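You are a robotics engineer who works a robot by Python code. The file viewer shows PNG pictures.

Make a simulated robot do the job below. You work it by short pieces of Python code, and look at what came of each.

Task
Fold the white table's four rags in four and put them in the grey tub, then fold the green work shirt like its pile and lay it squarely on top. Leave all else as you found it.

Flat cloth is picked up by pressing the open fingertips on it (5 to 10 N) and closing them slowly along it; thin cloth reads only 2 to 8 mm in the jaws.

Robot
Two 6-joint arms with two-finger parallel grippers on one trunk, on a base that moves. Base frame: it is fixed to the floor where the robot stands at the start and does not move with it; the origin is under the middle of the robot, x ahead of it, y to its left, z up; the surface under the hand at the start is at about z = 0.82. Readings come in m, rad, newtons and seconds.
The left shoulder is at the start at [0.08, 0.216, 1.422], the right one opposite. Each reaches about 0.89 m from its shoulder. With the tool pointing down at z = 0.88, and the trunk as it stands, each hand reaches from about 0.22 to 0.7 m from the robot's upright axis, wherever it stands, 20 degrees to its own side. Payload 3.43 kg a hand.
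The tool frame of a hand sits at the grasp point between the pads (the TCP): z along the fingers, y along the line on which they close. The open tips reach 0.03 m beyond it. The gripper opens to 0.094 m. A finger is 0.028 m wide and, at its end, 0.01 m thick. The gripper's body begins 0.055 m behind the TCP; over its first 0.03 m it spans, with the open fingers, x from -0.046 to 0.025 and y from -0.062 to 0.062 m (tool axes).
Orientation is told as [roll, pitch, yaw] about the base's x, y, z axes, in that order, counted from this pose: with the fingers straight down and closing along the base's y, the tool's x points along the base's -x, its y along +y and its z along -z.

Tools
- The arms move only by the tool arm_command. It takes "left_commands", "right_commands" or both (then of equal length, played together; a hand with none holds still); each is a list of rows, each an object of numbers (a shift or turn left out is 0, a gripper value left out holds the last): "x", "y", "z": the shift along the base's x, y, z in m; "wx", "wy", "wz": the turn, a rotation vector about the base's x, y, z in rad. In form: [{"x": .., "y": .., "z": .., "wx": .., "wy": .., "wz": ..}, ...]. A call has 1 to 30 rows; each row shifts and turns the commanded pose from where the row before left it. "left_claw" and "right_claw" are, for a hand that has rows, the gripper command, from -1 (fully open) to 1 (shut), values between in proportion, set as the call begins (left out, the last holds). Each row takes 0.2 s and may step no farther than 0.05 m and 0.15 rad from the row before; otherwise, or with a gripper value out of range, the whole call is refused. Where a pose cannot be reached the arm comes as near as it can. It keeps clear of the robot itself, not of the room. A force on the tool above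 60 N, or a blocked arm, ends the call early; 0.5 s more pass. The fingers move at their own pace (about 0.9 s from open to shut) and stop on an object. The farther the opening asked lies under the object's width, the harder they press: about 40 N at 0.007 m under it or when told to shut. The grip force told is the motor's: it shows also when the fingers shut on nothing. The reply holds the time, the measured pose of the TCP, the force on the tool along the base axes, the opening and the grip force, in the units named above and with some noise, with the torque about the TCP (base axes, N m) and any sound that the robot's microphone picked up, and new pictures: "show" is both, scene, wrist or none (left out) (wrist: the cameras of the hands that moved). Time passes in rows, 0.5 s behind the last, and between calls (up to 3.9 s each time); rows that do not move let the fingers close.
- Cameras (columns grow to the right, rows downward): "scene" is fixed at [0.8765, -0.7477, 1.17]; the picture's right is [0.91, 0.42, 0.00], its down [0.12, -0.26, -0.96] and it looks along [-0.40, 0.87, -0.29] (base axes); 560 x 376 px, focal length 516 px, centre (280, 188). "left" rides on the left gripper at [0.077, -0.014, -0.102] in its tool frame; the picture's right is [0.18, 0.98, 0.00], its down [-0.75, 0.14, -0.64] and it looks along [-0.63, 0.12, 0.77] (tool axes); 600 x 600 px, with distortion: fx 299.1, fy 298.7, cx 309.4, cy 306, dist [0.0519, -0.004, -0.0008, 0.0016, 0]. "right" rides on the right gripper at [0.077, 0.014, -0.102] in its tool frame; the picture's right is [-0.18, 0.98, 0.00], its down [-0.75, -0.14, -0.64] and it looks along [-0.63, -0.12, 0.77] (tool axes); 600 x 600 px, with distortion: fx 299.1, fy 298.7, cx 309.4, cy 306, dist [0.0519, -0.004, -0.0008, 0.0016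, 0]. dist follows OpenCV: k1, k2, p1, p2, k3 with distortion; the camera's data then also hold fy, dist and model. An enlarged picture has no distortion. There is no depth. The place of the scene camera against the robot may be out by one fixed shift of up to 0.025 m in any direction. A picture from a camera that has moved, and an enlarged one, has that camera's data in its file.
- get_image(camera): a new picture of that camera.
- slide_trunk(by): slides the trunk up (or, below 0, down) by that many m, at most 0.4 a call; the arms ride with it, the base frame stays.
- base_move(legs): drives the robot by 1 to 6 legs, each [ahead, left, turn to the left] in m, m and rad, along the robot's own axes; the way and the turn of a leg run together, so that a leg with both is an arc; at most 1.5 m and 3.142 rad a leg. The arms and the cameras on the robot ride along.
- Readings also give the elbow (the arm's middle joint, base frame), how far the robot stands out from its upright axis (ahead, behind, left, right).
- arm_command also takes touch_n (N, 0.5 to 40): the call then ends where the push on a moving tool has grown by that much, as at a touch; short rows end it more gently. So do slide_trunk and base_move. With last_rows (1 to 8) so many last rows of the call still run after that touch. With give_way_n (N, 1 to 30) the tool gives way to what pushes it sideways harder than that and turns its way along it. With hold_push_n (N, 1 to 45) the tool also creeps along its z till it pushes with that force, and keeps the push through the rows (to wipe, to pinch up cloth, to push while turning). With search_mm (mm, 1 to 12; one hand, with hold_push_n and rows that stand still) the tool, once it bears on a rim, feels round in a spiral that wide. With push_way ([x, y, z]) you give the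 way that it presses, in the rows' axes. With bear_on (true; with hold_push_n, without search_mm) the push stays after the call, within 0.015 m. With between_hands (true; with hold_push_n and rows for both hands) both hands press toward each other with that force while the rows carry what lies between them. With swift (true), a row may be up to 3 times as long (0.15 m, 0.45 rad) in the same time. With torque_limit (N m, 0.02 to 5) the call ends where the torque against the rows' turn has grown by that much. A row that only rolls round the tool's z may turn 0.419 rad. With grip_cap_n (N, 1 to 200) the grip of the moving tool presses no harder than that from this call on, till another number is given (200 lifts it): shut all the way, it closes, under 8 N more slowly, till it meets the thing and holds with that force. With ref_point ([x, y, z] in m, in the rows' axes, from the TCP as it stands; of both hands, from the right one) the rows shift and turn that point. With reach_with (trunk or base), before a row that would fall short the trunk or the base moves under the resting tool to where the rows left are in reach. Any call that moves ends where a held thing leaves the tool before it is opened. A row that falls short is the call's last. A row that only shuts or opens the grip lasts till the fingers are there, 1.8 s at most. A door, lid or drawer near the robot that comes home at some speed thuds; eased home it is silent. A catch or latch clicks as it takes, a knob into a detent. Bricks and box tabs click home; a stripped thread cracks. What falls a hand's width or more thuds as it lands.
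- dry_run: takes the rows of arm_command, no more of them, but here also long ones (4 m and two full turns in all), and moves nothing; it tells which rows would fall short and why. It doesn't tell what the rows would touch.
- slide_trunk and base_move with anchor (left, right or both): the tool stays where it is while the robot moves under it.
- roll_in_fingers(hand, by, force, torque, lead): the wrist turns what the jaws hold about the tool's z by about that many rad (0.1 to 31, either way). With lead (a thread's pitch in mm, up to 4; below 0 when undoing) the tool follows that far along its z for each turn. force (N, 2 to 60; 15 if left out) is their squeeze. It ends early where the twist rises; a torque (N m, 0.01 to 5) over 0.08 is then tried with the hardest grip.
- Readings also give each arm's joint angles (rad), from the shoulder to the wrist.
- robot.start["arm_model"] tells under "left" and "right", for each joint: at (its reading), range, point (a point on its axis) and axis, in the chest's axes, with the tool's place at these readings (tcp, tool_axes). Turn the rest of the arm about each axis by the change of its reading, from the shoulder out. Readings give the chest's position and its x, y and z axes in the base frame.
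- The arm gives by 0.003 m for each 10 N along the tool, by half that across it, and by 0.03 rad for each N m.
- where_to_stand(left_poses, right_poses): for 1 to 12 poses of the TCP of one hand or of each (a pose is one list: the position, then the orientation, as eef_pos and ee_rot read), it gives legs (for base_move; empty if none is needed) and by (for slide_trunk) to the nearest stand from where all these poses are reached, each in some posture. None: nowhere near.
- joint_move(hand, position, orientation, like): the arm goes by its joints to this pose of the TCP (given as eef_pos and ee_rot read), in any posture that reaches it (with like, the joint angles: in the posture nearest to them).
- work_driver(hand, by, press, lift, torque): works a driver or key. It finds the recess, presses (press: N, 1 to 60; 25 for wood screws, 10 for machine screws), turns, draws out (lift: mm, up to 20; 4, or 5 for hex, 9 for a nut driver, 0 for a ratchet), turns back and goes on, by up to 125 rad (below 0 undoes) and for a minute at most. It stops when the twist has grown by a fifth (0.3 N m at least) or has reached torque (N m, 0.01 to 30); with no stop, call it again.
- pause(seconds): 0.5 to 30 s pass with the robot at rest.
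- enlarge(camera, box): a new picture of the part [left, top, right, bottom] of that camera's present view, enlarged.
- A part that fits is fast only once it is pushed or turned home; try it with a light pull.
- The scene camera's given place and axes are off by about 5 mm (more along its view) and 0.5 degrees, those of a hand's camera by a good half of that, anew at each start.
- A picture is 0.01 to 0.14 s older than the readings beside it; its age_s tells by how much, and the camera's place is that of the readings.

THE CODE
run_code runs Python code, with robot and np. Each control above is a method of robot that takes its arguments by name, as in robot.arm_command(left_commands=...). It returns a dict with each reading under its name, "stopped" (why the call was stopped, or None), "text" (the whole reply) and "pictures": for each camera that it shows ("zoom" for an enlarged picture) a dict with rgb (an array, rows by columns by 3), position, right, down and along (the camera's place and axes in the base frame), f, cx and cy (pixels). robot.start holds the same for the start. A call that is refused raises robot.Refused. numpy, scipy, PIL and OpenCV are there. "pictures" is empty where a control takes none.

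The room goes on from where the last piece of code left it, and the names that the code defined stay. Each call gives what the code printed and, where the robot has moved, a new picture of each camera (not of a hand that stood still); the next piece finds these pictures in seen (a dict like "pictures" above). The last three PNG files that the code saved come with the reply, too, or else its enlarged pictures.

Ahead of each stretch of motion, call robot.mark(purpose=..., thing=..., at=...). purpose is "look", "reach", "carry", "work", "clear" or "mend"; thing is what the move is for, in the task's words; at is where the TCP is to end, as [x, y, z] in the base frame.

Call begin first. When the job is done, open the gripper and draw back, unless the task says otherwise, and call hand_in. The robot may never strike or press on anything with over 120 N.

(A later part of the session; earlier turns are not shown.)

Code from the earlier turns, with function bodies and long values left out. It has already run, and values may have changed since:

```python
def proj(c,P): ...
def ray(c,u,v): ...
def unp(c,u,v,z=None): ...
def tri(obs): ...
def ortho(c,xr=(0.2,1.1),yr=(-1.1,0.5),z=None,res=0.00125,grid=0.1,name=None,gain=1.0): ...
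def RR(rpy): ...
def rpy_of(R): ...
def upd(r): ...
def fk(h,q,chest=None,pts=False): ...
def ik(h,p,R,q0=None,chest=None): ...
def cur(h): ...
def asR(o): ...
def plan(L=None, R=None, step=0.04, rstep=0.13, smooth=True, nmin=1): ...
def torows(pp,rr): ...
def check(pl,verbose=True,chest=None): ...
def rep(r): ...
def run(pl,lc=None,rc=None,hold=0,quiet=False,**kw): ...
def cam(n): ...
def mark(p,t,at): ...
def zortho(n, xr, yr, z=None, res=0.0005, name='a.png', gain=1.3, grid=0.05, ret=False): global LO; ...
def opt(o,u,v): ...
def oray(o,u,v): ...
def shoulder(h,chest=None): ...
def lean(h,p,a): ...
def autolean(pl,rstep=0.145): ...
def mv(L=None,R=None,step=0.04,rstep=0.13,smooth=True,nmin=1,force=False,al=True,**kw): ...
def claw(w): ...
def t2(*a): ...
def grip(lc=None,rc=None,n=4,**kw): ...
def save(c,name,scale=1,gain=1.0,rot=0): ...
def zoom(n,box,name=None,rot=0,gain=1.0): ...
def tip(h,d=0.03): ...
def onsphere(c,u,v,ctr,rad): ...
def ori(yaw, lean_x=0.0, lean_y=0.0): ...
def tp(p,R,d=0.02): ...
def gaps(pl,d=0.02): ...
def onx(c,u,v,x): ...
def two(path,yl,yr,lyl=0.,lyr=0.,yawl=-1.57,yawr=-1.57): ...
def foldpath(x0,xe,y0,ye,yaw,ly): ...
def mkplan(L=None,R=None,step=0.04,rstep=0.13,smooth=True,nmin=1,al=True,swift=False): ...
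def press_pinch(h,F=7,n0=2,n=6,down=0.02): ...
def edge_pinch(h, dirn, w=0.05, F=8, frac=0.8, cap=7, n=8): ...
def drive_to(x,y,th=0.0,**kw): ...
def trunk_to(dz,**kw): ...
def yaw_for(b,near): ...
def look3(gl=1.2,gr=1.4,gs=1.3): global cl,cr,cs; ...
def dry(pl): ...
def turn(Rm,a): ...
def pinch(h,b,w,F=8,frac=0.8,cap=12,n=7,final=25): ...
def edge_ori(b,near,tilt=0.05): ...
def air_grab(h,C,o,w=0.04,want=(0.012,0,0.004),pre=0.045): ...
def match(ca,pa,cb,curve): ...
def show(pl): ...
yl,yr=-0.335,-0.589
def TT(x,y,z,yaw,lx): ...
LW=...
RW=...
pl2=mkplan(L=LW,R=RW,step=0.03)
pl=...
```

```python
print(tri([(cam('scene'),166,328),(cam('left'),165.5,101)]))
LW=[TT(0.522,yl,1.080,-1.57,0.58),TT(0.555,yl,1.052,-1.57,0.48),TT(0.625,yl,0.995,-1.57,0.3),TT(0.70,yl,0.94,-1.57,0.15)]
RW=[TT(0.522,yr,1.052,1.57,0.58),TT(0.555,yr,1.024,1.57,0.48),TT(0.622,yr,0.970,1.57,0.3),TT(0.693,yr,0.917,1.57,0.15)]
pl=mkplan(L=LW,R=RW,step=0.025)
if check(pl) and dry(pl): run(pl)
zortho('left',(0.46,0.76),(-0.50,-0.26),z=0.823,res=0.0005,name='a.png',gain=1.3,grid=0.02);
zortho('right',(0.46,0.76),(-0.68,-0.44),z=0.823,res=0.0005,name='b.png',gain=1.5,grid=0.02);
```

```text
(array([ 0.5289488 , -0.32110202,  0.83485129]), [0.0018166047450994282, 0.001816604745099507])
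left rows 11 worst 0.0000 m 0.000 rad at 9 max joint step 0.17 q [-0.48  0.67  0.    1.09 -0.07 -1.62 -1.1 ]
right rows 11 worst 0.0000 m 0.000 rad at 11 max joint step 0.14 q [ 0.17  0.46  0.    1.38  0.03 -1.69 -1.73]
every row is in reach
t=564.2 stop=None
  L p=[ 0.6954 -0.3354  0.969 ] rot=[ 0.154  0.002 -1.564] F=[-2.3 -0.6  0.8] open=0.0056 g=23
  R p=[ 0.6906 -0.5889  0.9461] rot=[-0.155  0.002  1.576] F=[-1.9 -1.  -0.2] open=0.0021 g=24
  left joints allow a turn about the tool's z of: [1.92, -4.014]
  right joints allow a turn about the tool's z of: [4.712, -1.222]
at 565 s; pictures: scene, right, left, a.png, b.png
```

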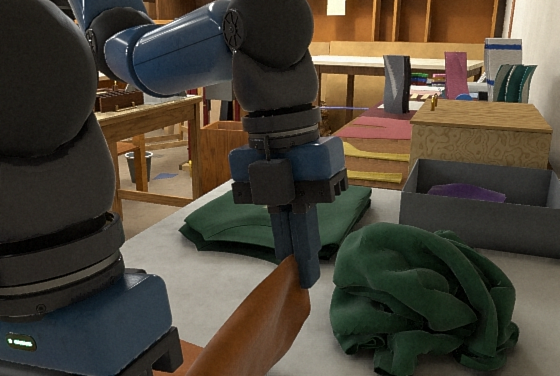

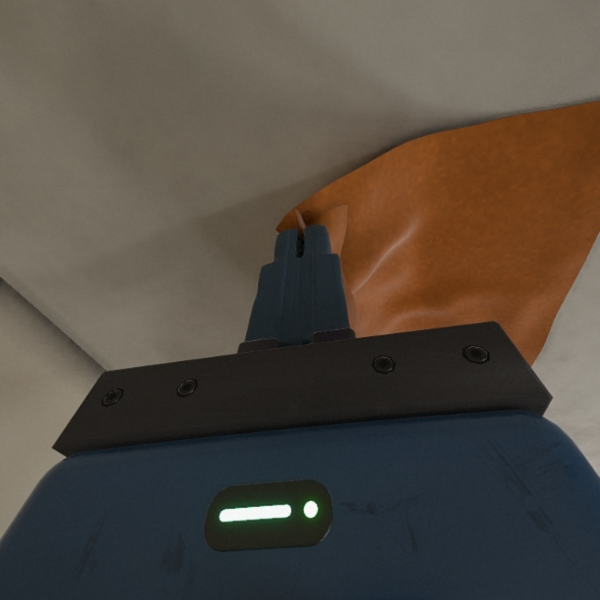

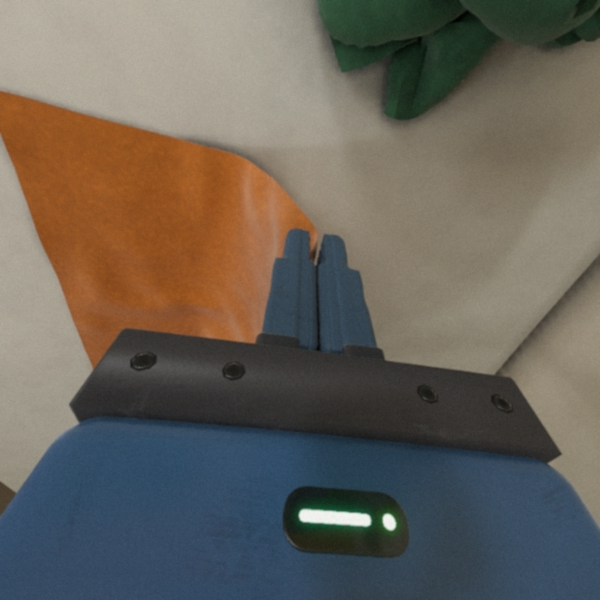

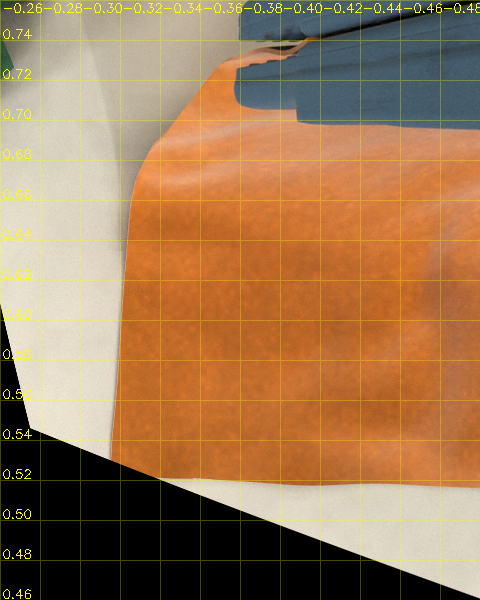

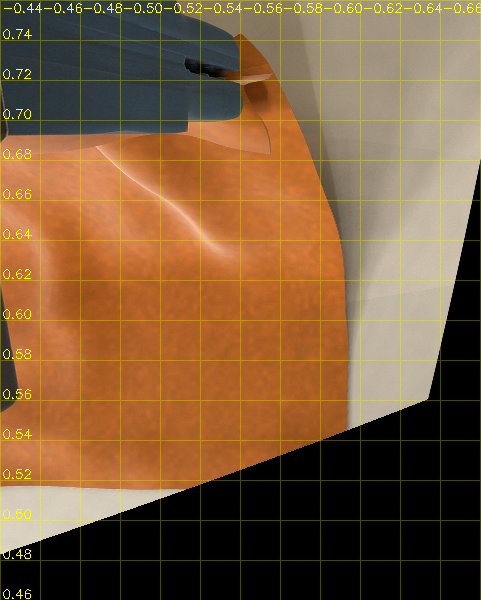

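```python
mark('work','orange rag',[0.545,-0.331,0.87])
LW=[TT(0.685,-0.334,0.922,-1.57,0.18),TT(0.63,-0.333,0.905,-1.57,0.28),TT(0.587,-0.332,0.873,-1.57,0.38),TT(0.558,-0.331,0.843,-1.57,0.45)]
RW=[TT(0.680,-0.589,0.900,1.57,0.15),TT(0.635,-0.590,0.886,1.57,0.15),TT(0.598,-0.591,0.862,1.57,0.15),TT(0.572,-0.591,0.838,1.57,0.15)]
pl=mkplan(L=LW,R=RW,step=0.022)
if check(pl) and dry(pl): run(pl)
zortho('left',(0.46,0.72),(-0.50,-0.26),z=0.826,res=0.0004,name='a.png',gain=1.3,grid=0.02);
zortho('right',(0.46,0.72),(-0.68,-0.44),z=0.826,res=0.0004,name='b.png',gain=1.5,grid=0.02);
```

```text
left rows 9 worst 0.0000 m 0.000 rad at 1 max joint step 0.10 q [-0.71  0.11  0.    1.58 -0.3  -1.35 -0.84]
right rows 9 worst 0.0000 m 0.000 rad at 2 max joint step 0.06 q [ 0.22  0.09  0.    1.64  0.03 -1.59 -1.79]
every row is in reach
t=568.0 stop=None
  L p=[ 0.5446 -0.3307  0.8707] rot=[ 0.449  0.    -1.571] F=[-0.6  1.5  0.1] open=0.0056 g=23
  R p=[ 0.5667 -0.5912  0.8675] rot=[-0.15   0.005  1.566] F=[-1.8  0.   1.5] open=0.0021 g=23
  left joints allow a turn about the tool's z of: [2.094, -3.84]
  right joints allow a turn about the tool's z of: [4.712, -1.222]
at 570 s; pictures: scene, right, left, a.png, b.png
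```

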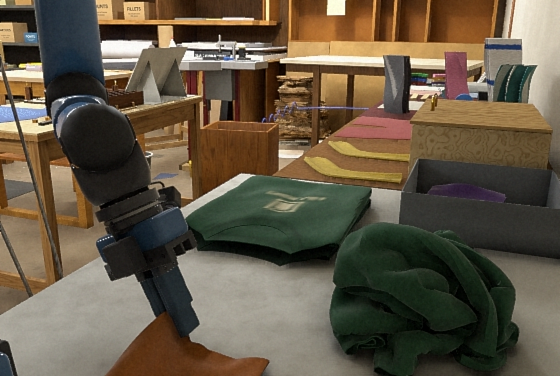

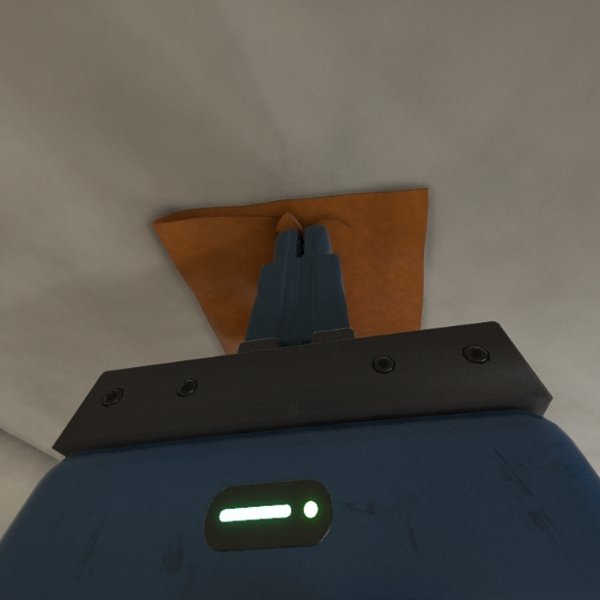

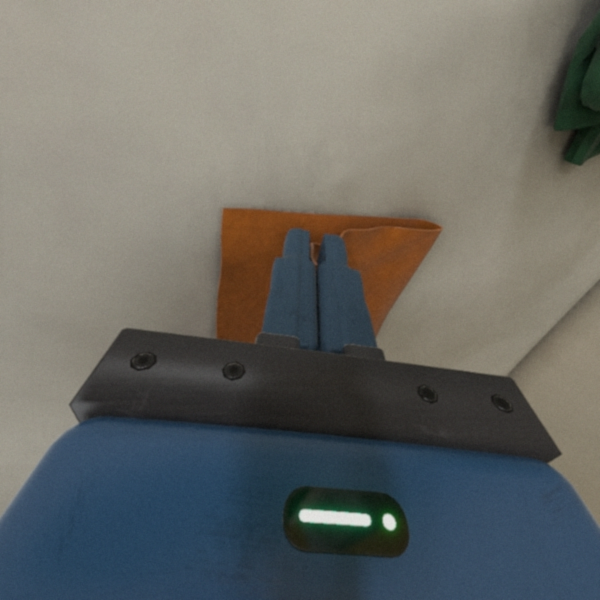

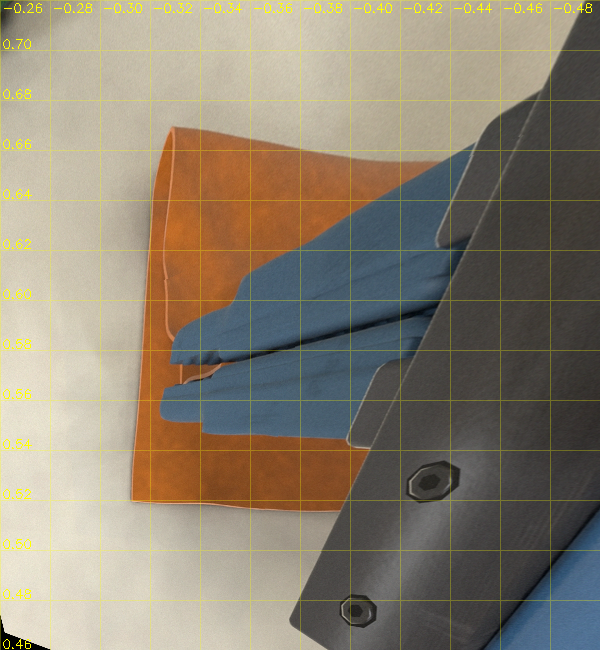

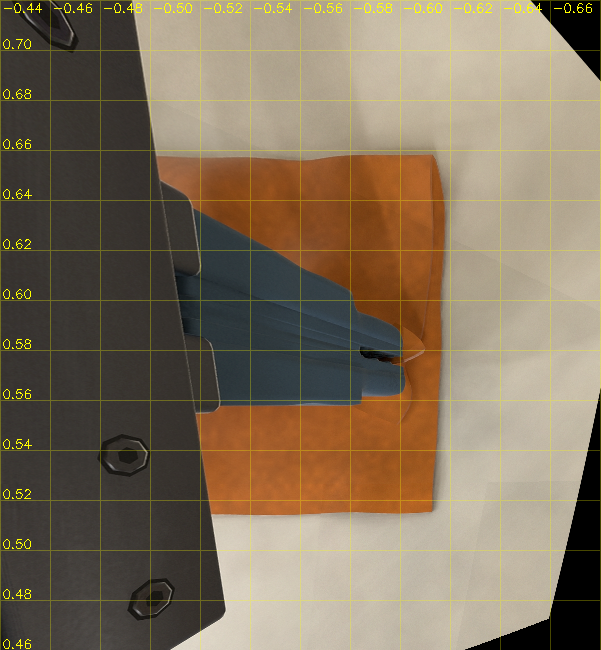

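```python
mv(L=[TT(0.553,-0.329,0.840,-1.57,0.5)],R=[([0.570,-0.592,0.854],ori(1.57,0.0))],step=0.02)
mark('clear','orange rag',[0.50,-0.59,0.93])
r=upd(robot.arm_command(right_commands=[{'x':0.}]+[{'x':-0.008}]*3,right_claw=claw(0.05),left_commands=[{'x':0.}]*4,left_claw=claw(0.032)));rep(r)
mv(L=[TT(0.52,-0.329,0.848,-1.57,0.5),TT(0.50,-0.30,0.89,-1.3,0.4),([0.50,-0.22,0.975],ori(-0.6,0.2))],
   R=[([0.544,-0.592,0.875],ori(1.57,0.0)),([0.55,-0.59,0.93],ori(1.3,0.0)),([0.57,-0.55,0.99],ori(0.6,0.0))],step=0.03)
```

```text
t=574.8 stop=None
  L p=[ 0.5392 -0.3294  0.8665] rot=[ 0.501  0.005 -1.571] F=[0.4 1.6 1. ] open=0.0056 g=23
  R p=[ 0.5702 -0.5916  0.8546] rot=[ 0.    -0.005  1.573] F=[-1.7 -1.   2.1] open=0.0021 g=22
  left joints allow a turn about the tool's z of: [2.094, -3.665]
  right joints allow a turn about the tool's z of: [4.712, -1.222]
t=576.8 stop=None
  L p=[ 0.5388 -0.3293  0.8663] rot=[ 0.501  0.005 -1.571] F=[-0.5  1.9  1.5] open=0.0315 g=0
  R p=[ 0.5454 -0.5916  0.8545] rot=[-0.003 -0.007  1.573] F=[-0.6 -1.7  1.4] open=0.0503 g=0
  left joints allow a turn about the tool's z of: [2.094, -3.665]
  right joints allow a turn about the tool's z of: [4.712, -1.222]
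t=579.2 stop=None
  L p=[ 0.4993 -0.2196  0.9747] rot=[ 0.113 -0.171 -0.606] F=[-1.8  0.1 -1. ] open=0.0315 g=0
  R p=[ 0.5701 -0.5495  0.9896] rot=[-0.082 -0.091  0.6  ] F=[-1.4 -0.4  0.3] open=0.0501 g=0
  left joints allow a turn about the tool's z of: [2.793, -3.142]
  right joints allow a turn about the tool's z of: [3.665, -2.269]
at 579 s; pictures: scene, right, left
```

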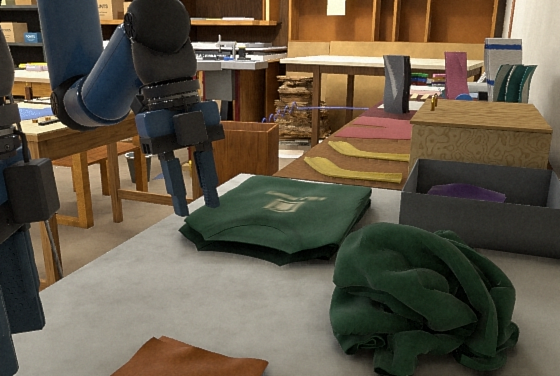

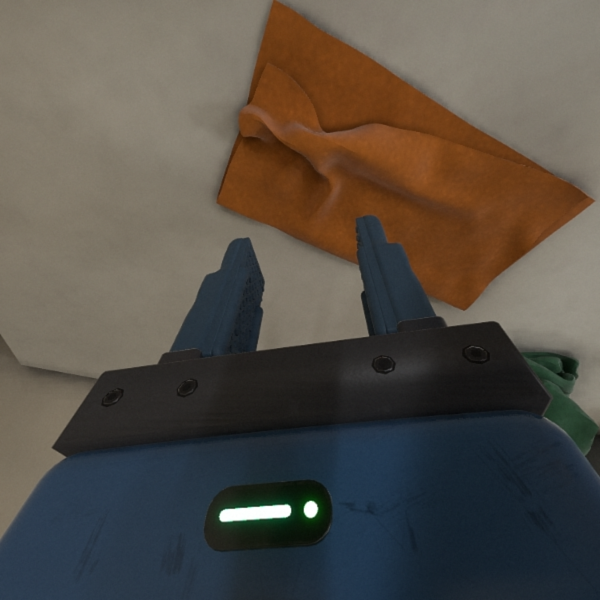

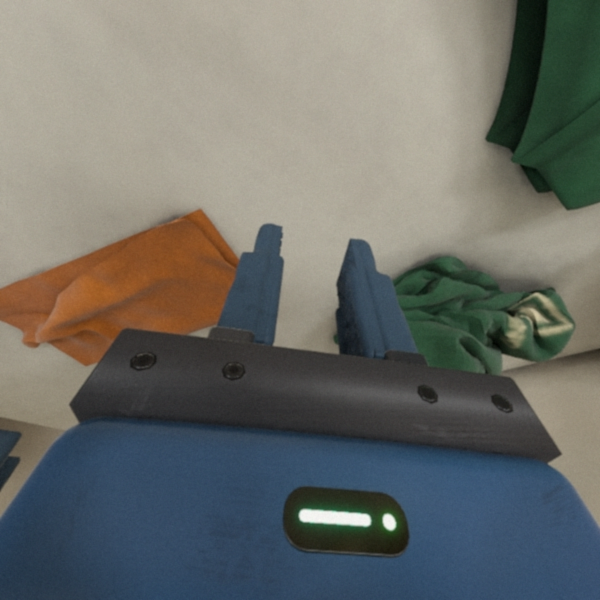

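```python
zortho('left',(0.46,0.72),(-0.66,-0.26),z=0.826,res=0.0005,name='a.png',gain=1.3,grid=0.02);
zortho('right',(0.46,0.72),(-0.66,-0.26),z=0.826,res=0.0005,name='b.png',gain=1.5,grid=0.02);
```

```text
at 579 s; pictures: a.png, b.png
```

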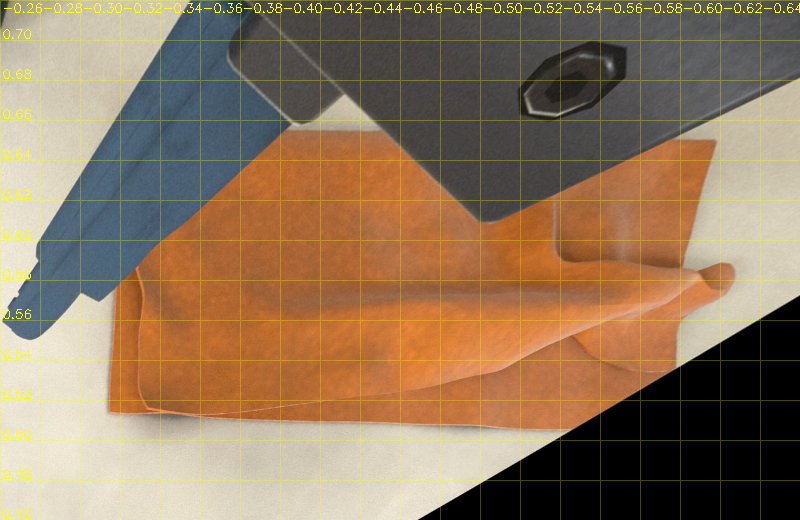

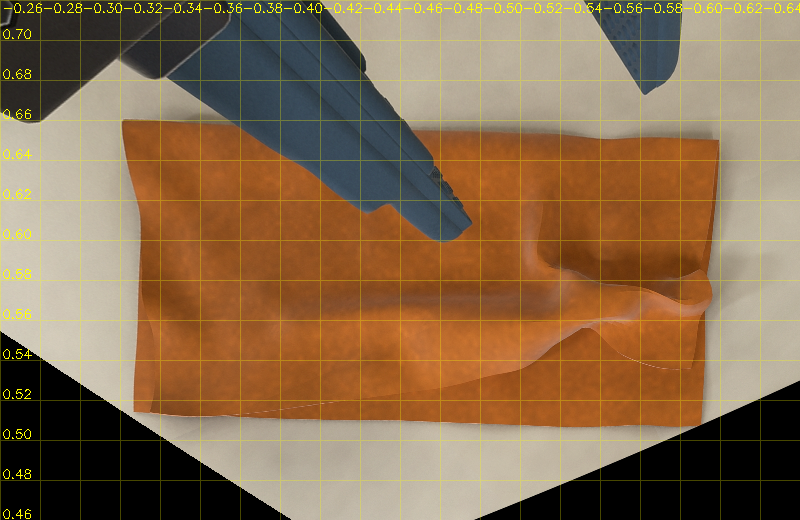

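```python
mark('mend','orange rag',[0.518,-0.59,0.853])
oS=ori(1.5,0)
mv(R=[([0.552,-0.58,0.92],ori(1.3,0)),([0.547,-0.589,0.875],oS),([0.546,-0.589,0.8528],oS)],step=0.03,rc=claw(0.002))
mv(R=[([0.517,-0.591,0.8528],oS)],step=0.008)
mv(R=[([0.516,-0.59,0.885],oS),([0.55,-0.52,0.97],ori(0.7))],step=0.03,rc=claw(0.004))
zortho('right',(0.46,0.72),(-0.66,-0.26),z=0.826,res=0.0005,name='b.png',gain=1.5,grid=0.02);
```

```text
t=581.3 stop=None
  L p=[ 0.4996 -0.2195  0.9752] rot=[ 0.115 -0.171 -0.609] F=[-1.9  1.7 -1.6] open=0.0315 g=0
  R p=[ 0.5459 -0.5891  0.8532] rot=[0.007 0.007 1.503] F=[-1.2 -0.1  2.4] open=0.0007 g=1
  right joints allow a turn about the tool's z of: [4.712, -1.222]
t=582.5 stop=None
  L p=[ 0.4993 -0.2194  0.975 ] rot=[ 0.115 -0.171 -0.609] F=[-2.   1.8 -1.7] open=0.0315 g=0
  R p=[ 0.5175 -0.5913  0.8531] rot=[ 0.002 -0.004  1.503] F=[0.1 0.2 2.8] open=0.0008 g=0
  right joints allow a turn about the tool's z of: [4.712, -1.222]
t=584.7 stop=None
  L p=[ 0.4996 -0.2196  0.975 ] rot=[ 0.115 -0.171 -0.609] F=[-1.8  1.6 -1.6] open=0.0315 g=0
  R p=[ 0.5495 -0.5202  0.9693] rot=[-0.058 -0.058  0.695] F=[-1.5 -1.9 -0.4] open=0.0035 g=0
  right joints allow a turn about the tool's z of: [3.665, -2.269]
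at 585 s; pictures: scene, right, b.png
```

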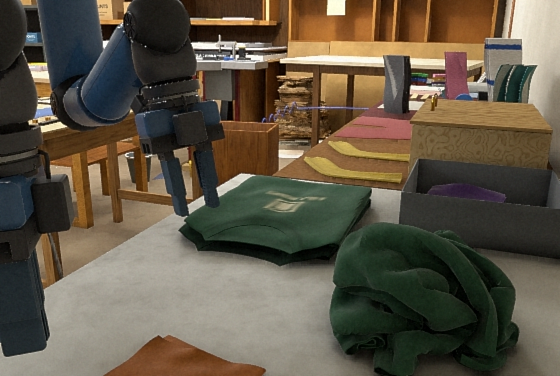

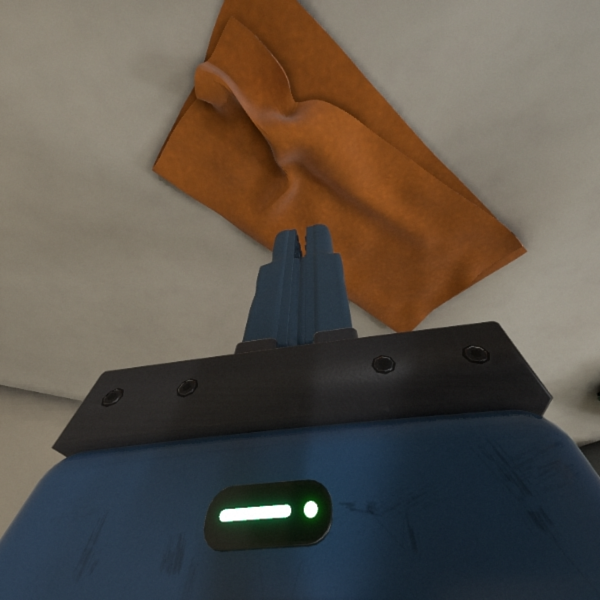

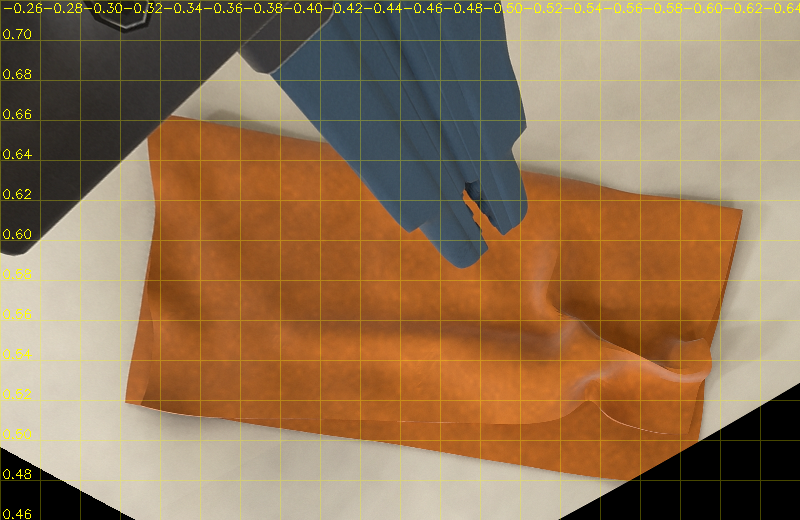

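```python
zoom('right',[150,0,330,180],'a.png',gain=1.8)
oS=ori(1.435,0)
mark('mend','orange rag',[0.538,-0.586,0.853])
mv(R=[([0.54,-0.58,0.905],ori(1.35,0)),([0.538,-0.586,0.880],oS)],step=0.03,rc=claw(0.044))
zortho('right',(0.46,0.64),(-0.66,-0.50),z=0.826,res=0.0003,name='b.png',gain=1.5,grid=0.02);
```

```text
t=586.5 stop=None
  L p=[ 0.4997 -0.2195  0.9749] rot=[ 0.115 -0.171 -0.609] F=[-1.5  1.7 -1.3] open=0.0315 g=0
  R p=[ 0.5387 -0.5862  0.8801] rot=[ 0.002 -0.002  1.44 ] F=[-1.9 -0.6  0.8] open=0.0435 g=0
  right joints allow a turn about the tool's z of: [4.538, -1.222]
at 587 s; pictures: scene, right, a.png, b.png
```

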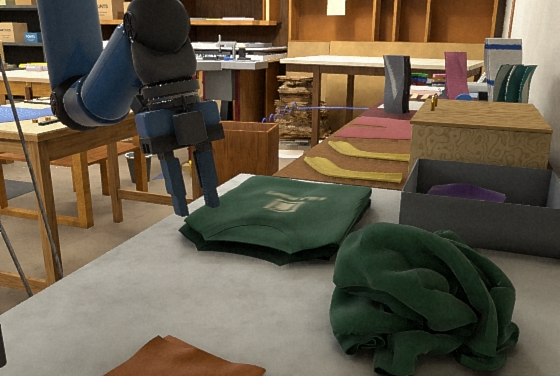

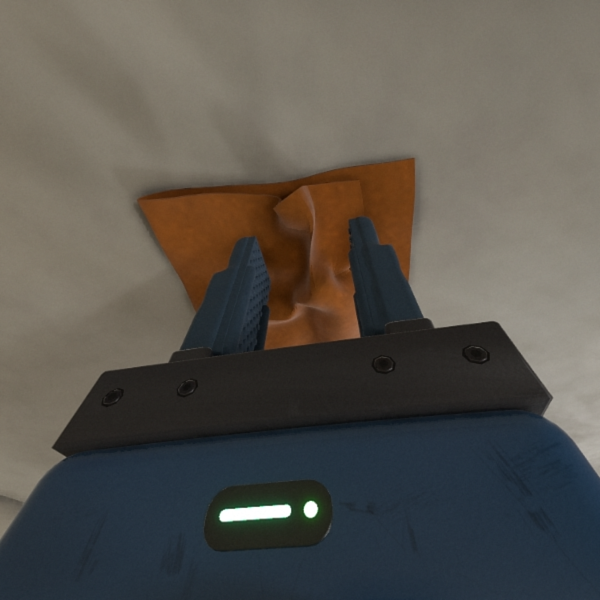

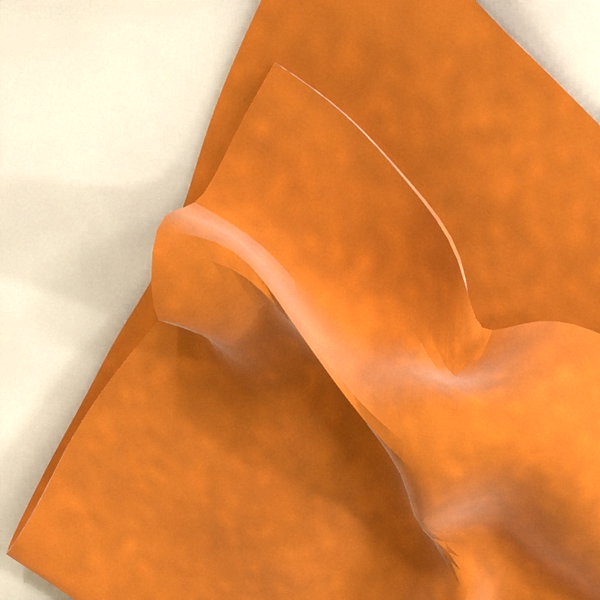

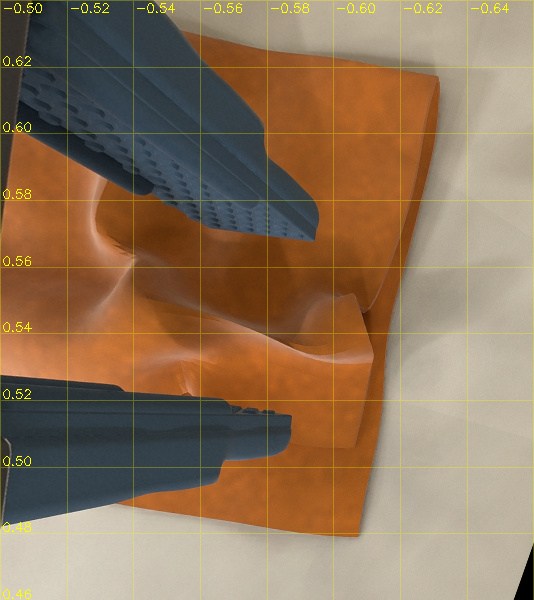

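```python
mv(R=[([0.541,-0.588,0.854],oS)],step=0.02)
r=upd(robot.arm_command(right_commands=[{'x':0.}]*2,hold_push_n=6));rep(r)
r=upd(robot.arm_command(right_commands=[{'x':0.}]*3,right_claw=claw(0.073)));rep(r)
zortho('right',(0.44,0.64),(-0.66,-0.50),z=0.826,res=0.0003,name='b.png',gain=1.5,grid=0.02);
```

```text
t=587.4 stop=None
  L p=[ 0.4998 -0.2196  0.9749] rot=[ 0.115 -0.171 -0.609] F=[-1.6  1.6 -1.6] open=0.0315 g=0
  R p=[ 0.5405 -0.5879  0.8536] rot=[ 0.003 -0.002  1.431] F=[-1.  -0.8  1.3] open=0.0435 g=0
  right joints allow a turn about the tool's z of: [4.538, -1.222]
t=588.0 stop=None
  L p=[ 0.4994 -0.2194  0.975 ] rot=[ 0.115 -0.171 -0.609] F=[-1.4  1.4 -1.3] open=0.0315 g=0
  R p=[ 0.5405 -0.5878  0.853 ] rot=[ 0.002 -0.002  1.431] F=[-1.7 -0.9  4. ] open=0.0435 g=0
  right joints allow a turn about the tool's z of: [4.538, -1.222]
t=589.1 stop=None
  L p=[ 0.4994 -0.2193  0.975 ] rot=[ 0.115 -0.171 -0.609] F=[-1.5  1.5 -1.4] open=0.0315 g=0
  R p=[ 0.5412 -0.5877  0.8529] rot=[0.    0.    1.431] F=[-1.1 -0.9  5.8] open=0.0731 g=0
  right joints allow a turn about the tool's z of: [4.538, -1.222]
at 589 s; pictures: scene, right, b.png
```

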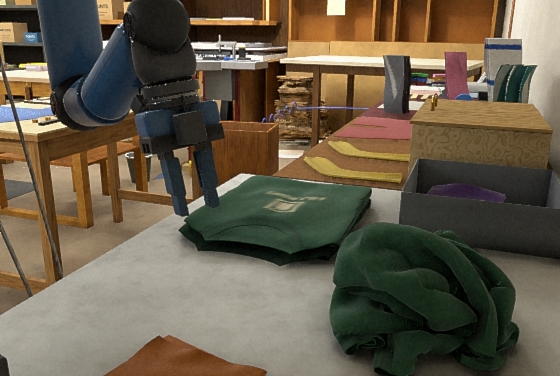

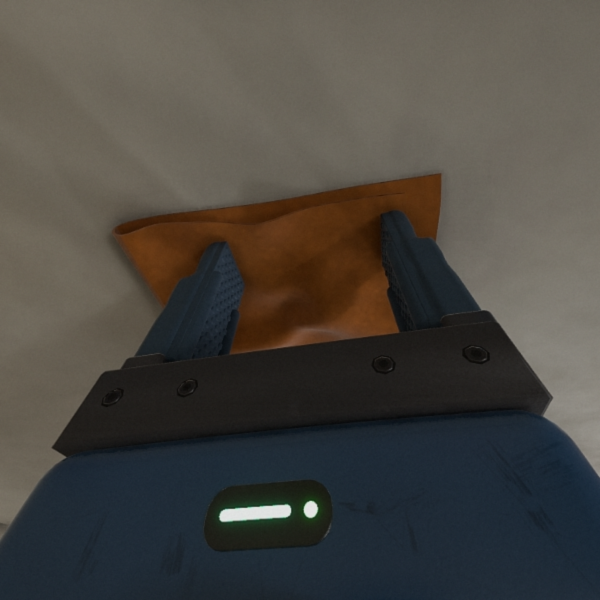

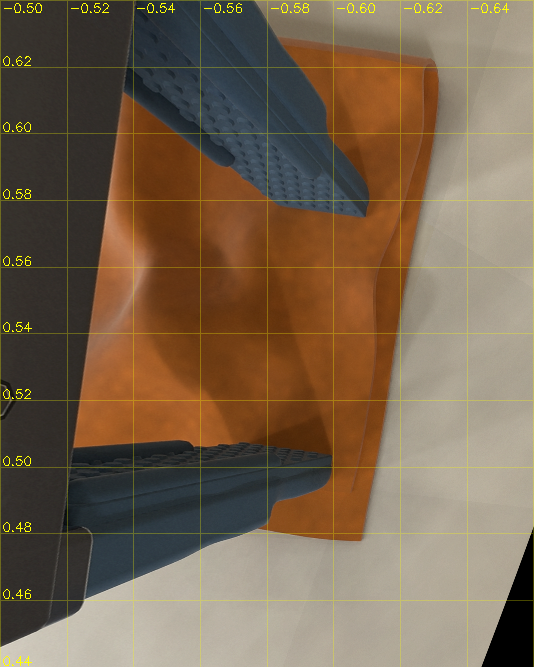

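```python
r=upd(robot.arm_command(right_commands=[{'x':-0.002},{'x':-0.002}],right_claw=claw(0.081)));rep(r)
mark('reach','orange rag',[0.588,-0.345,0.853])
mv(R=[([0.537,-0.588,0.89],oS)],step=0.03)
mv(R=[([0.56,-0.50,0.96],ori(0.6)),([0.585,-0.40,0.965],ori(-0.13))],L=[([0.49,-0.17,1.0],ori(-0.3,0.2)),([0.48,-0.10,1.0],ori(0,0.2))],step=0.035,rc=claw(0.054))
zortho('right',(0.44,0.70),(-0.66,-0.26),z=0.826,res=0.0005,name='b.png',gain=1.5,grid=0.02);
```

```text
t=590.1 stop=None
  L p=[ 0.4996 -0.2194  0.9749] rot=[ 0.115 -0.171 -0.609] F=[-1.6  1.7 -1.4] open=0.0315 g=0
  R p=[ 0.5376 -0.5879  0.853 ] rot=[0.    0.002 1.431] F=[-0.2 -0.9  3.4] open=0.0808 g=0
  right joints allow a turn about the tool's z of: [4.538, -1.222]
t=591.0 stop=None
  L p=[ 0.4996 -0.2195  0.975 ] rot=[ 0.115 -0.171 -0.609] F=[-1.5  1.6 -1.3] open=0.0315 g=0
  R p=[ 0.5356 -0.588   0.8886] rot=[-0.004  0.     1.438] F=[-1.5 -0.9 -0.2] open=0.0811 g=0
  right joints allow a turn about the tool's z of: [4.538, -1.222]
t=594.1 stop=None
  L p=[ 0.4802 -0.1004  1.0002] rot=[ 0.    -0.199 -0.002] F=[ 0.2 -0.3  1.2] open=0.0315 g=0
  R p=[ 0.5852 -0.3995  0.9646] rot=[ 0.     0.    -0.133] F=[-1.2 -0.3  0.9] open=0.0540 g=0
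  left joints allow a turn about the tool's z of: [2.967, -2.793]
  right joints allow a turn about the tool's z of: [2.618, -3.316]
at 594 s; pictures: scene, right, left, b.png
```

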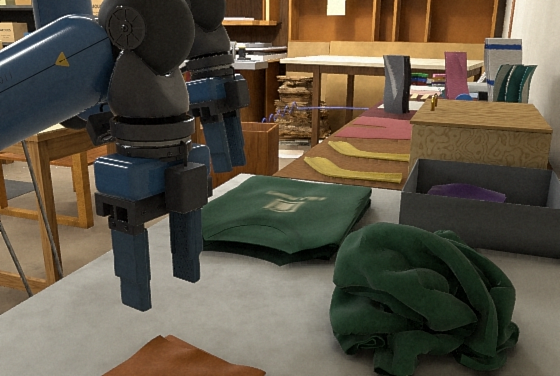

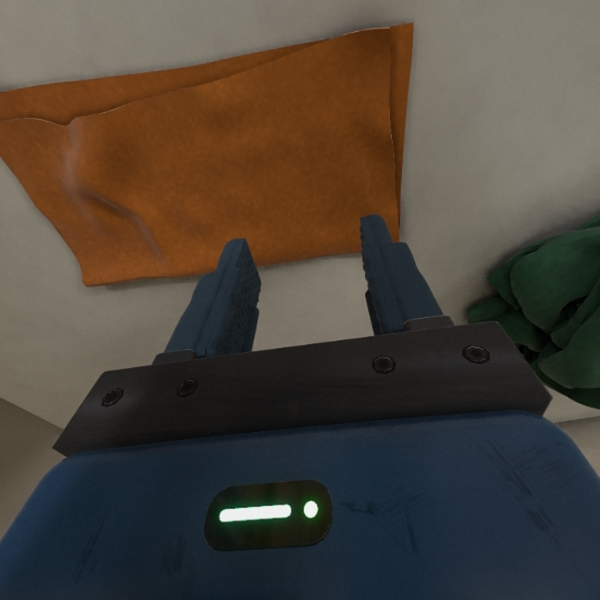

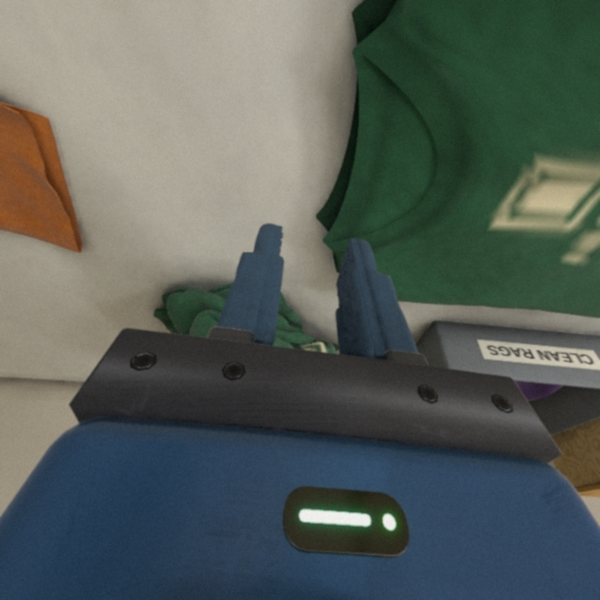

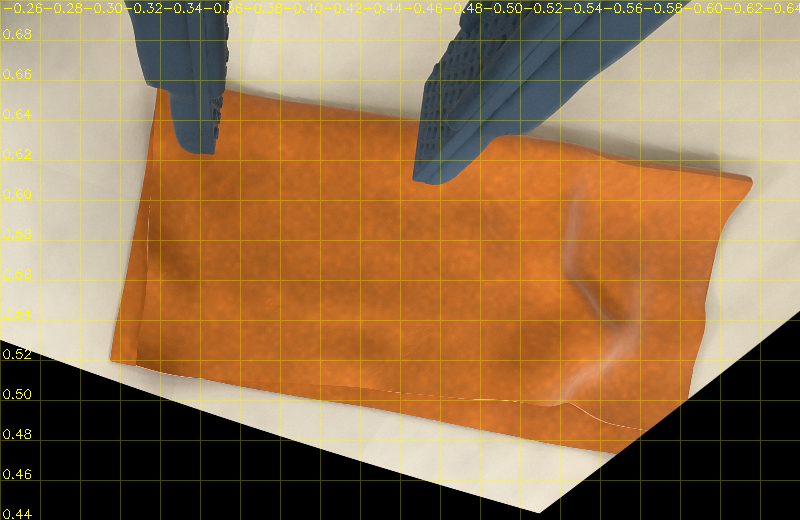

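```python
b2=np.array([-0.18,-0.984]);o2=edge_ori(b2,0,0.05)
mv(R=[([0.5875,-0.355,0.89],o2),([0.5875,-0.3495,0.8535],o2)],step=0.03)
zortho('right',(0.48,0.70),(-0.44,-0.28),z=0.824,res=0.0004,name='a.png',gain=1.5,grid=0.02);
pinch('right',b2,0.054,F=8.5)
mark('work','orange rag',[0.545,-0.57,0.87])
p,Rm=cur('right');mv(R=[(p+[-0.002,-0.012,0.04],Rm)],step=0.025)
zoom('right',[200,110,420,330],'b.png',gain=1.7);
```

```text
t=596.0 stop=None
  L p=[ 0.4801 -0.1003  1.0001] rot=[ 0.    -0.199 -0.002] F=[-0.3 -0.1  1. ] open=0.0315 g=0
  R p=[ 0.5872 -0.3498  0.8535] rot=[-0.045 -0.002 -0.18 ] F=[-0.6 -0.4  0.7] open=0.0540 g=0
  right joints allow a turn about the tool's z of: [2.443, -3.491]
  slow close 0.0062 [-0.3  2.3  8.7] [ 0.5843 -0.3671  0.8547] None
t=602.3 stop=None
  L p=[ 0.479  -0.1004  1.0006] rot=[ 0.    -0.201 -0.002] F=[-0.4 -0.5  0.8] open=0.0315 g=0
  R p=[ 0.5841 -0.3679  0.8562] rot=[-0.047 -0.007 -0.178] F=[-1.8 -0.1 10.8] open=0.0043 g=22
  right joints allow a turn about the tool's z of: [2.443, -3.491]
t=603.4 stop=None
  L p=[ 0.4805 -0.1002  1.0001] rot=[ 0.    -0.199 -0.002] F=[-0.7  1.   0.5] open=0.0315 g=0
  R p=[ 0.5818 -0.3805  0.89  ] rot=[-0.047 -0.002 -0.176] F=[-0.7 -0.3 -0.7] open=0.0020 g=23
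  right joints allow a turn about the tool's z of: [2.443, -3.491]
at 603 s; pictures: scene, right, a.png, b.png
```

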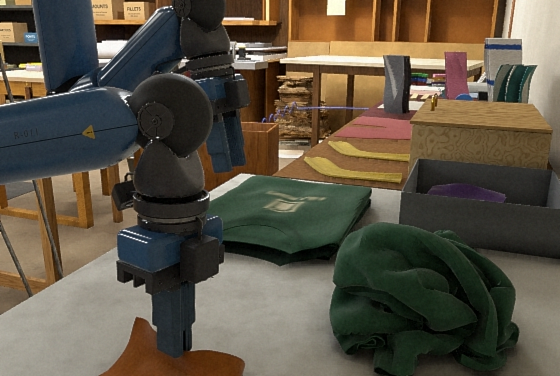

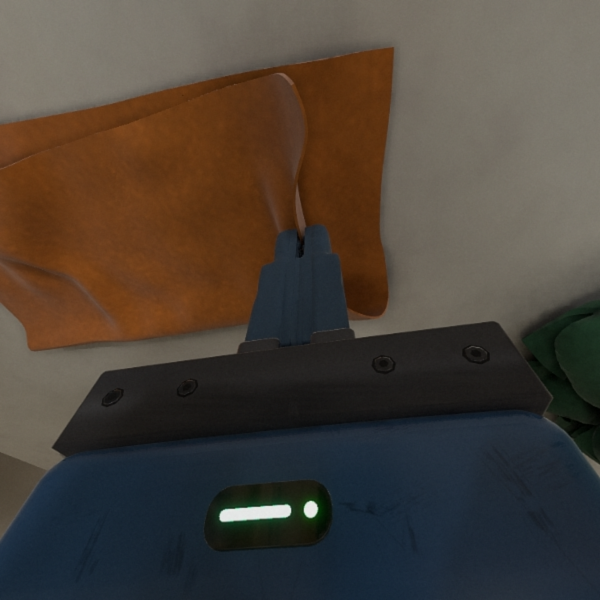

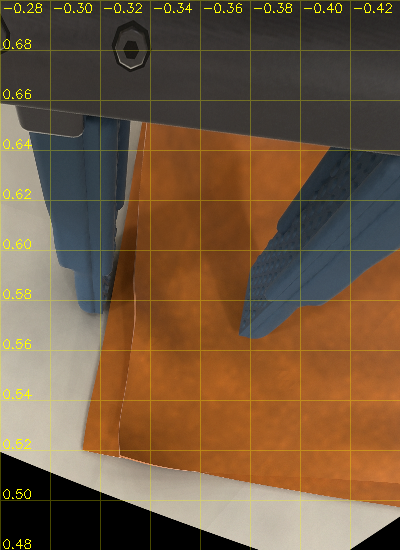

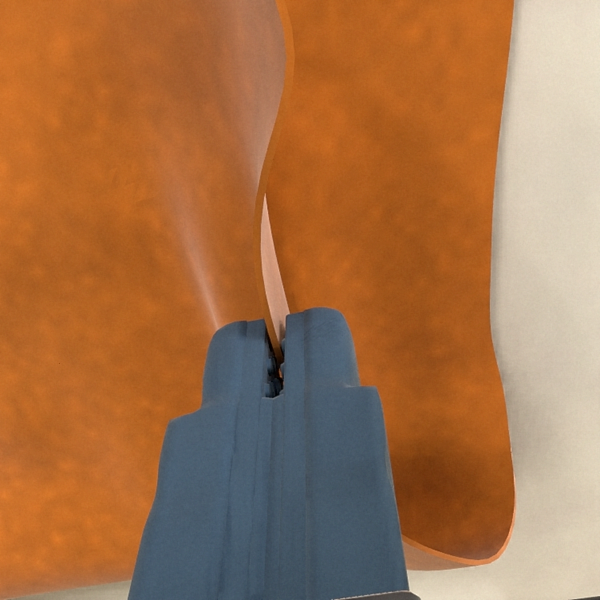

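```python
zortho('right',(0.48,0.70),(-0.44,-0.28),z=0.822,res=0.0004,name='a.png',gain=1.5,grid=0.02);
E2=np.array([0.5915,-0.327]);w2=0.044;o2=edge_ori(b2,0,0.04)
C2=np.r_[E2+b2*(0.013+w2/2),0.854]
mark('mend','orange rag',list(C2.round(3)))
mv(R=[([0.583,-0.372,0.861],o2)],step=0.025)
mv(R=[(C2+[0,0,0.006],o2)],step=0.02,rc=claw(w2),hold=1)
mv(R=[(C2,o2)],step=0.02)
zortho('right',(0.48,0.70),(-0.44,-0.28),z=0.824,res=0.0004,name='b.png',gain=1.5,grid=0.02);
```

```text
t=604.2 stop=None
  L p=[ 0.4803 -0.1002  1.0001] rot=[ 0.    -0.199 -0.002] F=[-0.6  0.9  0.5] open=0.0315 g=0
  R p=[ 0.5826 -0.3721  0.8609] rot=[-0.042  0.004 -0.187] F=[-1.8 -0.8  1.3] open=0.0020 g=24
  right joints allow a turn about the tool's z of: [2.443, -3.491]
t=605.2 stop=None
  L p=[ 0.4801 -0.1004  1.0002] rot=[ 0.    -0.199 -0.002] F=[-0.2  0.8  0.1] open=0.0315 g=0
  R p=[ 0.5853 -0.3616  0.8602] rot=[-0.038 -0.002 -0.18 ] F=[-1.2 -0.6  1.2] open=0.0438 g=0
  right joints allow a turn about the tool's z of: [2.443, -3.491]
t=605.8 stop=None
  L p=[ 0.4801 -0.1003  1.0001] rot=[ 0.    -0.199 -0.002] F=[0.  0.9 0.2] open=0.0315 g=0
  R p=[ 0.5853 -0.3609  0.8545] rot=[-0.038 -0.002 -0.18 ] F=[-1.1 -0.6  1.3] open=0.0438 g=0
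  right joints allow a turn about the tool's z of: [2.443, -3.491]
at 606 s; pictures: scene, right, a.png, b.png
```

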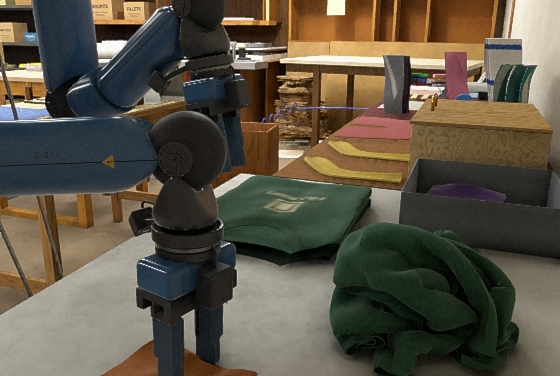

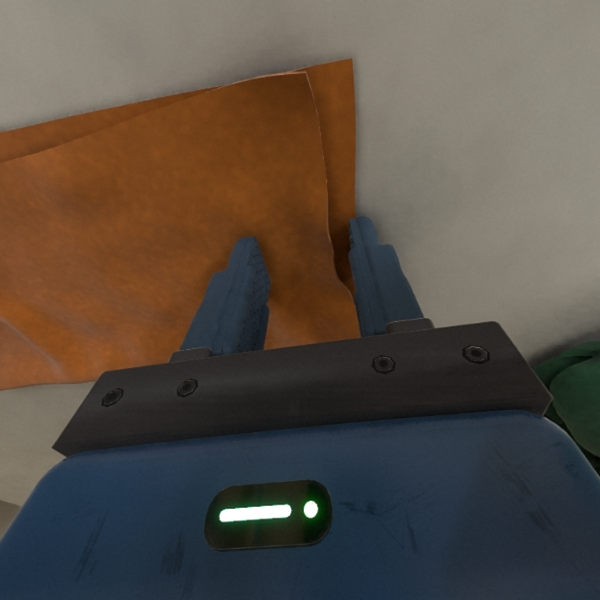

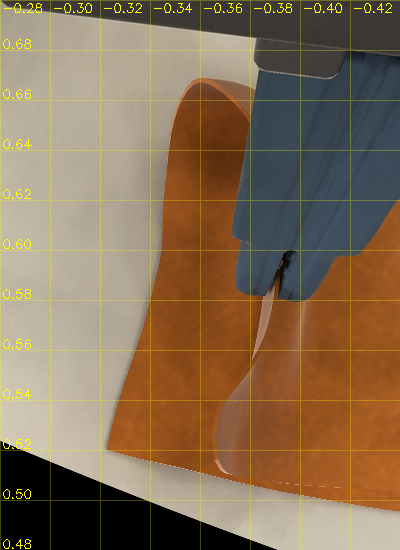

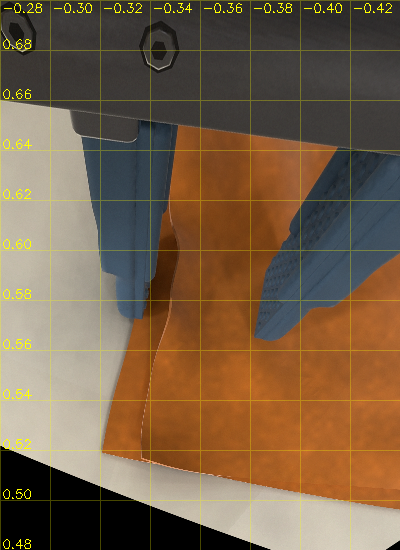

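```python
p,Rm=cur('right');w2=0.048
C2=np.r_[p[:2]+b2*0.0095,0.8535];o2=edge_ori(b2,0,0.045)
mv(R=[(np.r_[p[:2]+b2*0.004,0.858],o2),(np.r_[C2[:2],0.857],o2),(C2,o2)],step=0.006,rc=claw(w2))
zortho('right',(0.48,0.70),(-0.44,-0.28),z=0.824,res=0.0004,name='a.png',gain=1.5,grid=0.02);
pinch('right',b2,w2,F=9,frac=0.4)
mark('work','orange rag',[0.57,-0.26,1.10])
p,Rm=cur('right');mv(R=[(p+[-0.002,-0.008,0.04],Rm)],step=0.025)
zoom('right',[200,110,420,330],'b.png',gain=1.7);
```

```text
t=606.7 stop=None
  L p=[ 0.4801 -0.1003  1.0002] rot=[ 0.    -0.199 -0.002] F=[-0.2  0.5  0.2] open=0.0315 g=0
  R p=[ 0.5834 -0.3701  0.8537] rot=[-0.049  0.    -0.18 ] F=[-1.  -0.7  2.3] open=0.0477 g=0
  right joints allow a turn about the tool's z of: [2.443, -3.491]
  slow close 0.0098 [-0.4  2.9  9.3] [ 0.5829 -0.3771  0.8525] None
t=612.2 stop=None
  L p=[ 0.4794 -0.1004  1.0004] rot=[ 0.    -0.199 -0.002] F=[0.2 1.1 0.5] open=0.0315 g=0
  R p=[ 0.5822 -0.3785  0.8524] rot=[-0.045 -0.005 -0.18 ] F=[-1.6  0.  10.7] open=0.0018 g=39
  right joints allow a turn about the tool's z of: [2.443, -3.491]
t=613.3 stop=None
  L p=[ 0.4805 -0.1002  1.0001] rot=[ 0.    -0.199 -0.002] F=[-0.5  1.8  0.4] open=0.0315 g=0
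  R p=[ 0.5798 -0.3861  0.8881] rot=[-0.047 -0.003 -0.18 ] F=[-1.1 -0.6 -0.5] open=0.0020 g=24
  right joints allow a turn about the tool's z of: [2.443, -3.316]
at 613 s; pictures: scene, right, a.png, b.png
```

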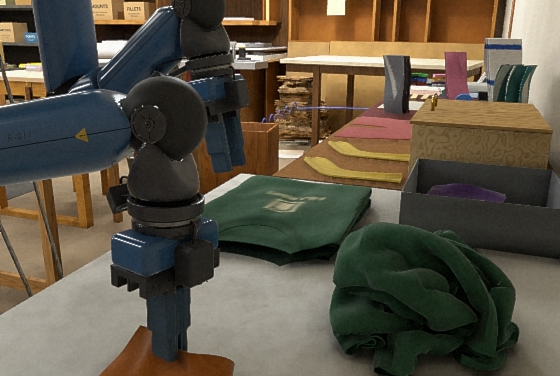

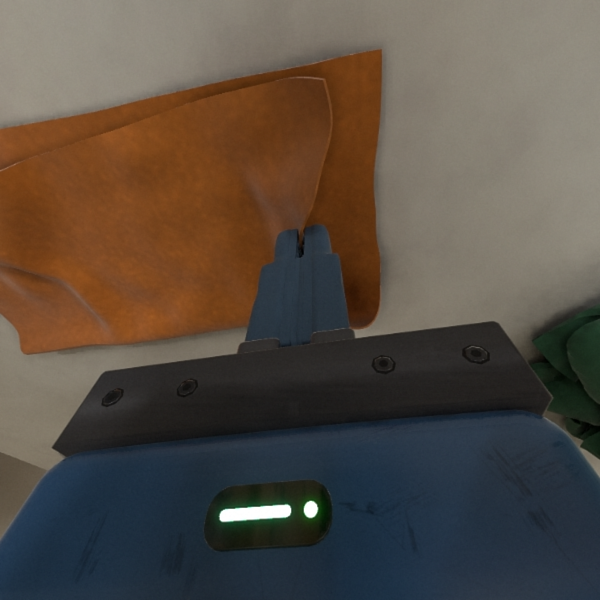

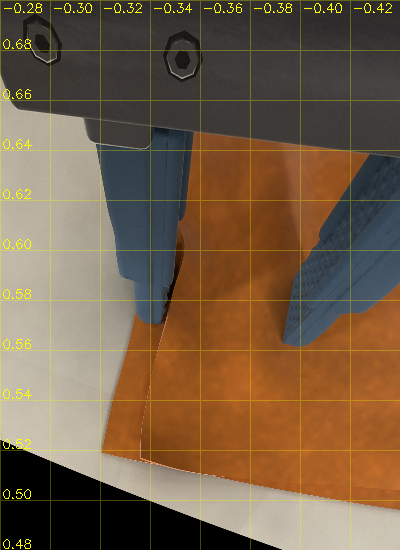

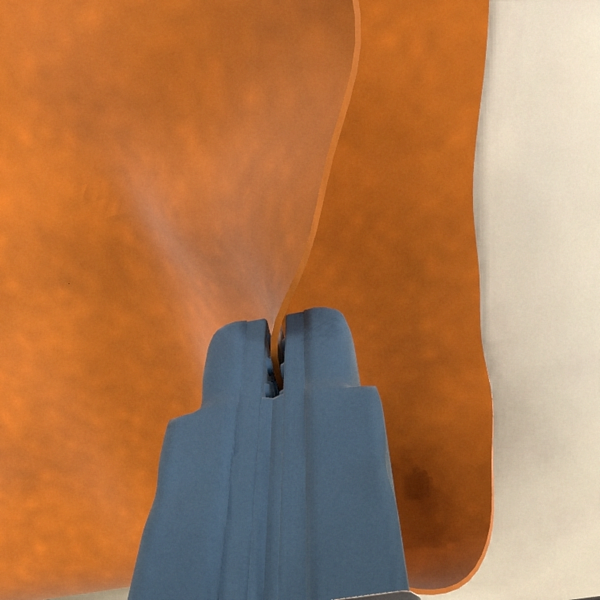

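```python
zortho('right',(0.48,0.70),(-0.44,-0.28),z=0.822,res=0.0004,name='a.png',gain=1.5,grid=0.02);
zoom('scene',[90,290,270,376],'b.png',gain=1.6);
zoom('left',[0,80,130,270],'c.png',gain=1.4);
```

```text
at 613 s; pictures: a.png, b.png, c.png
```

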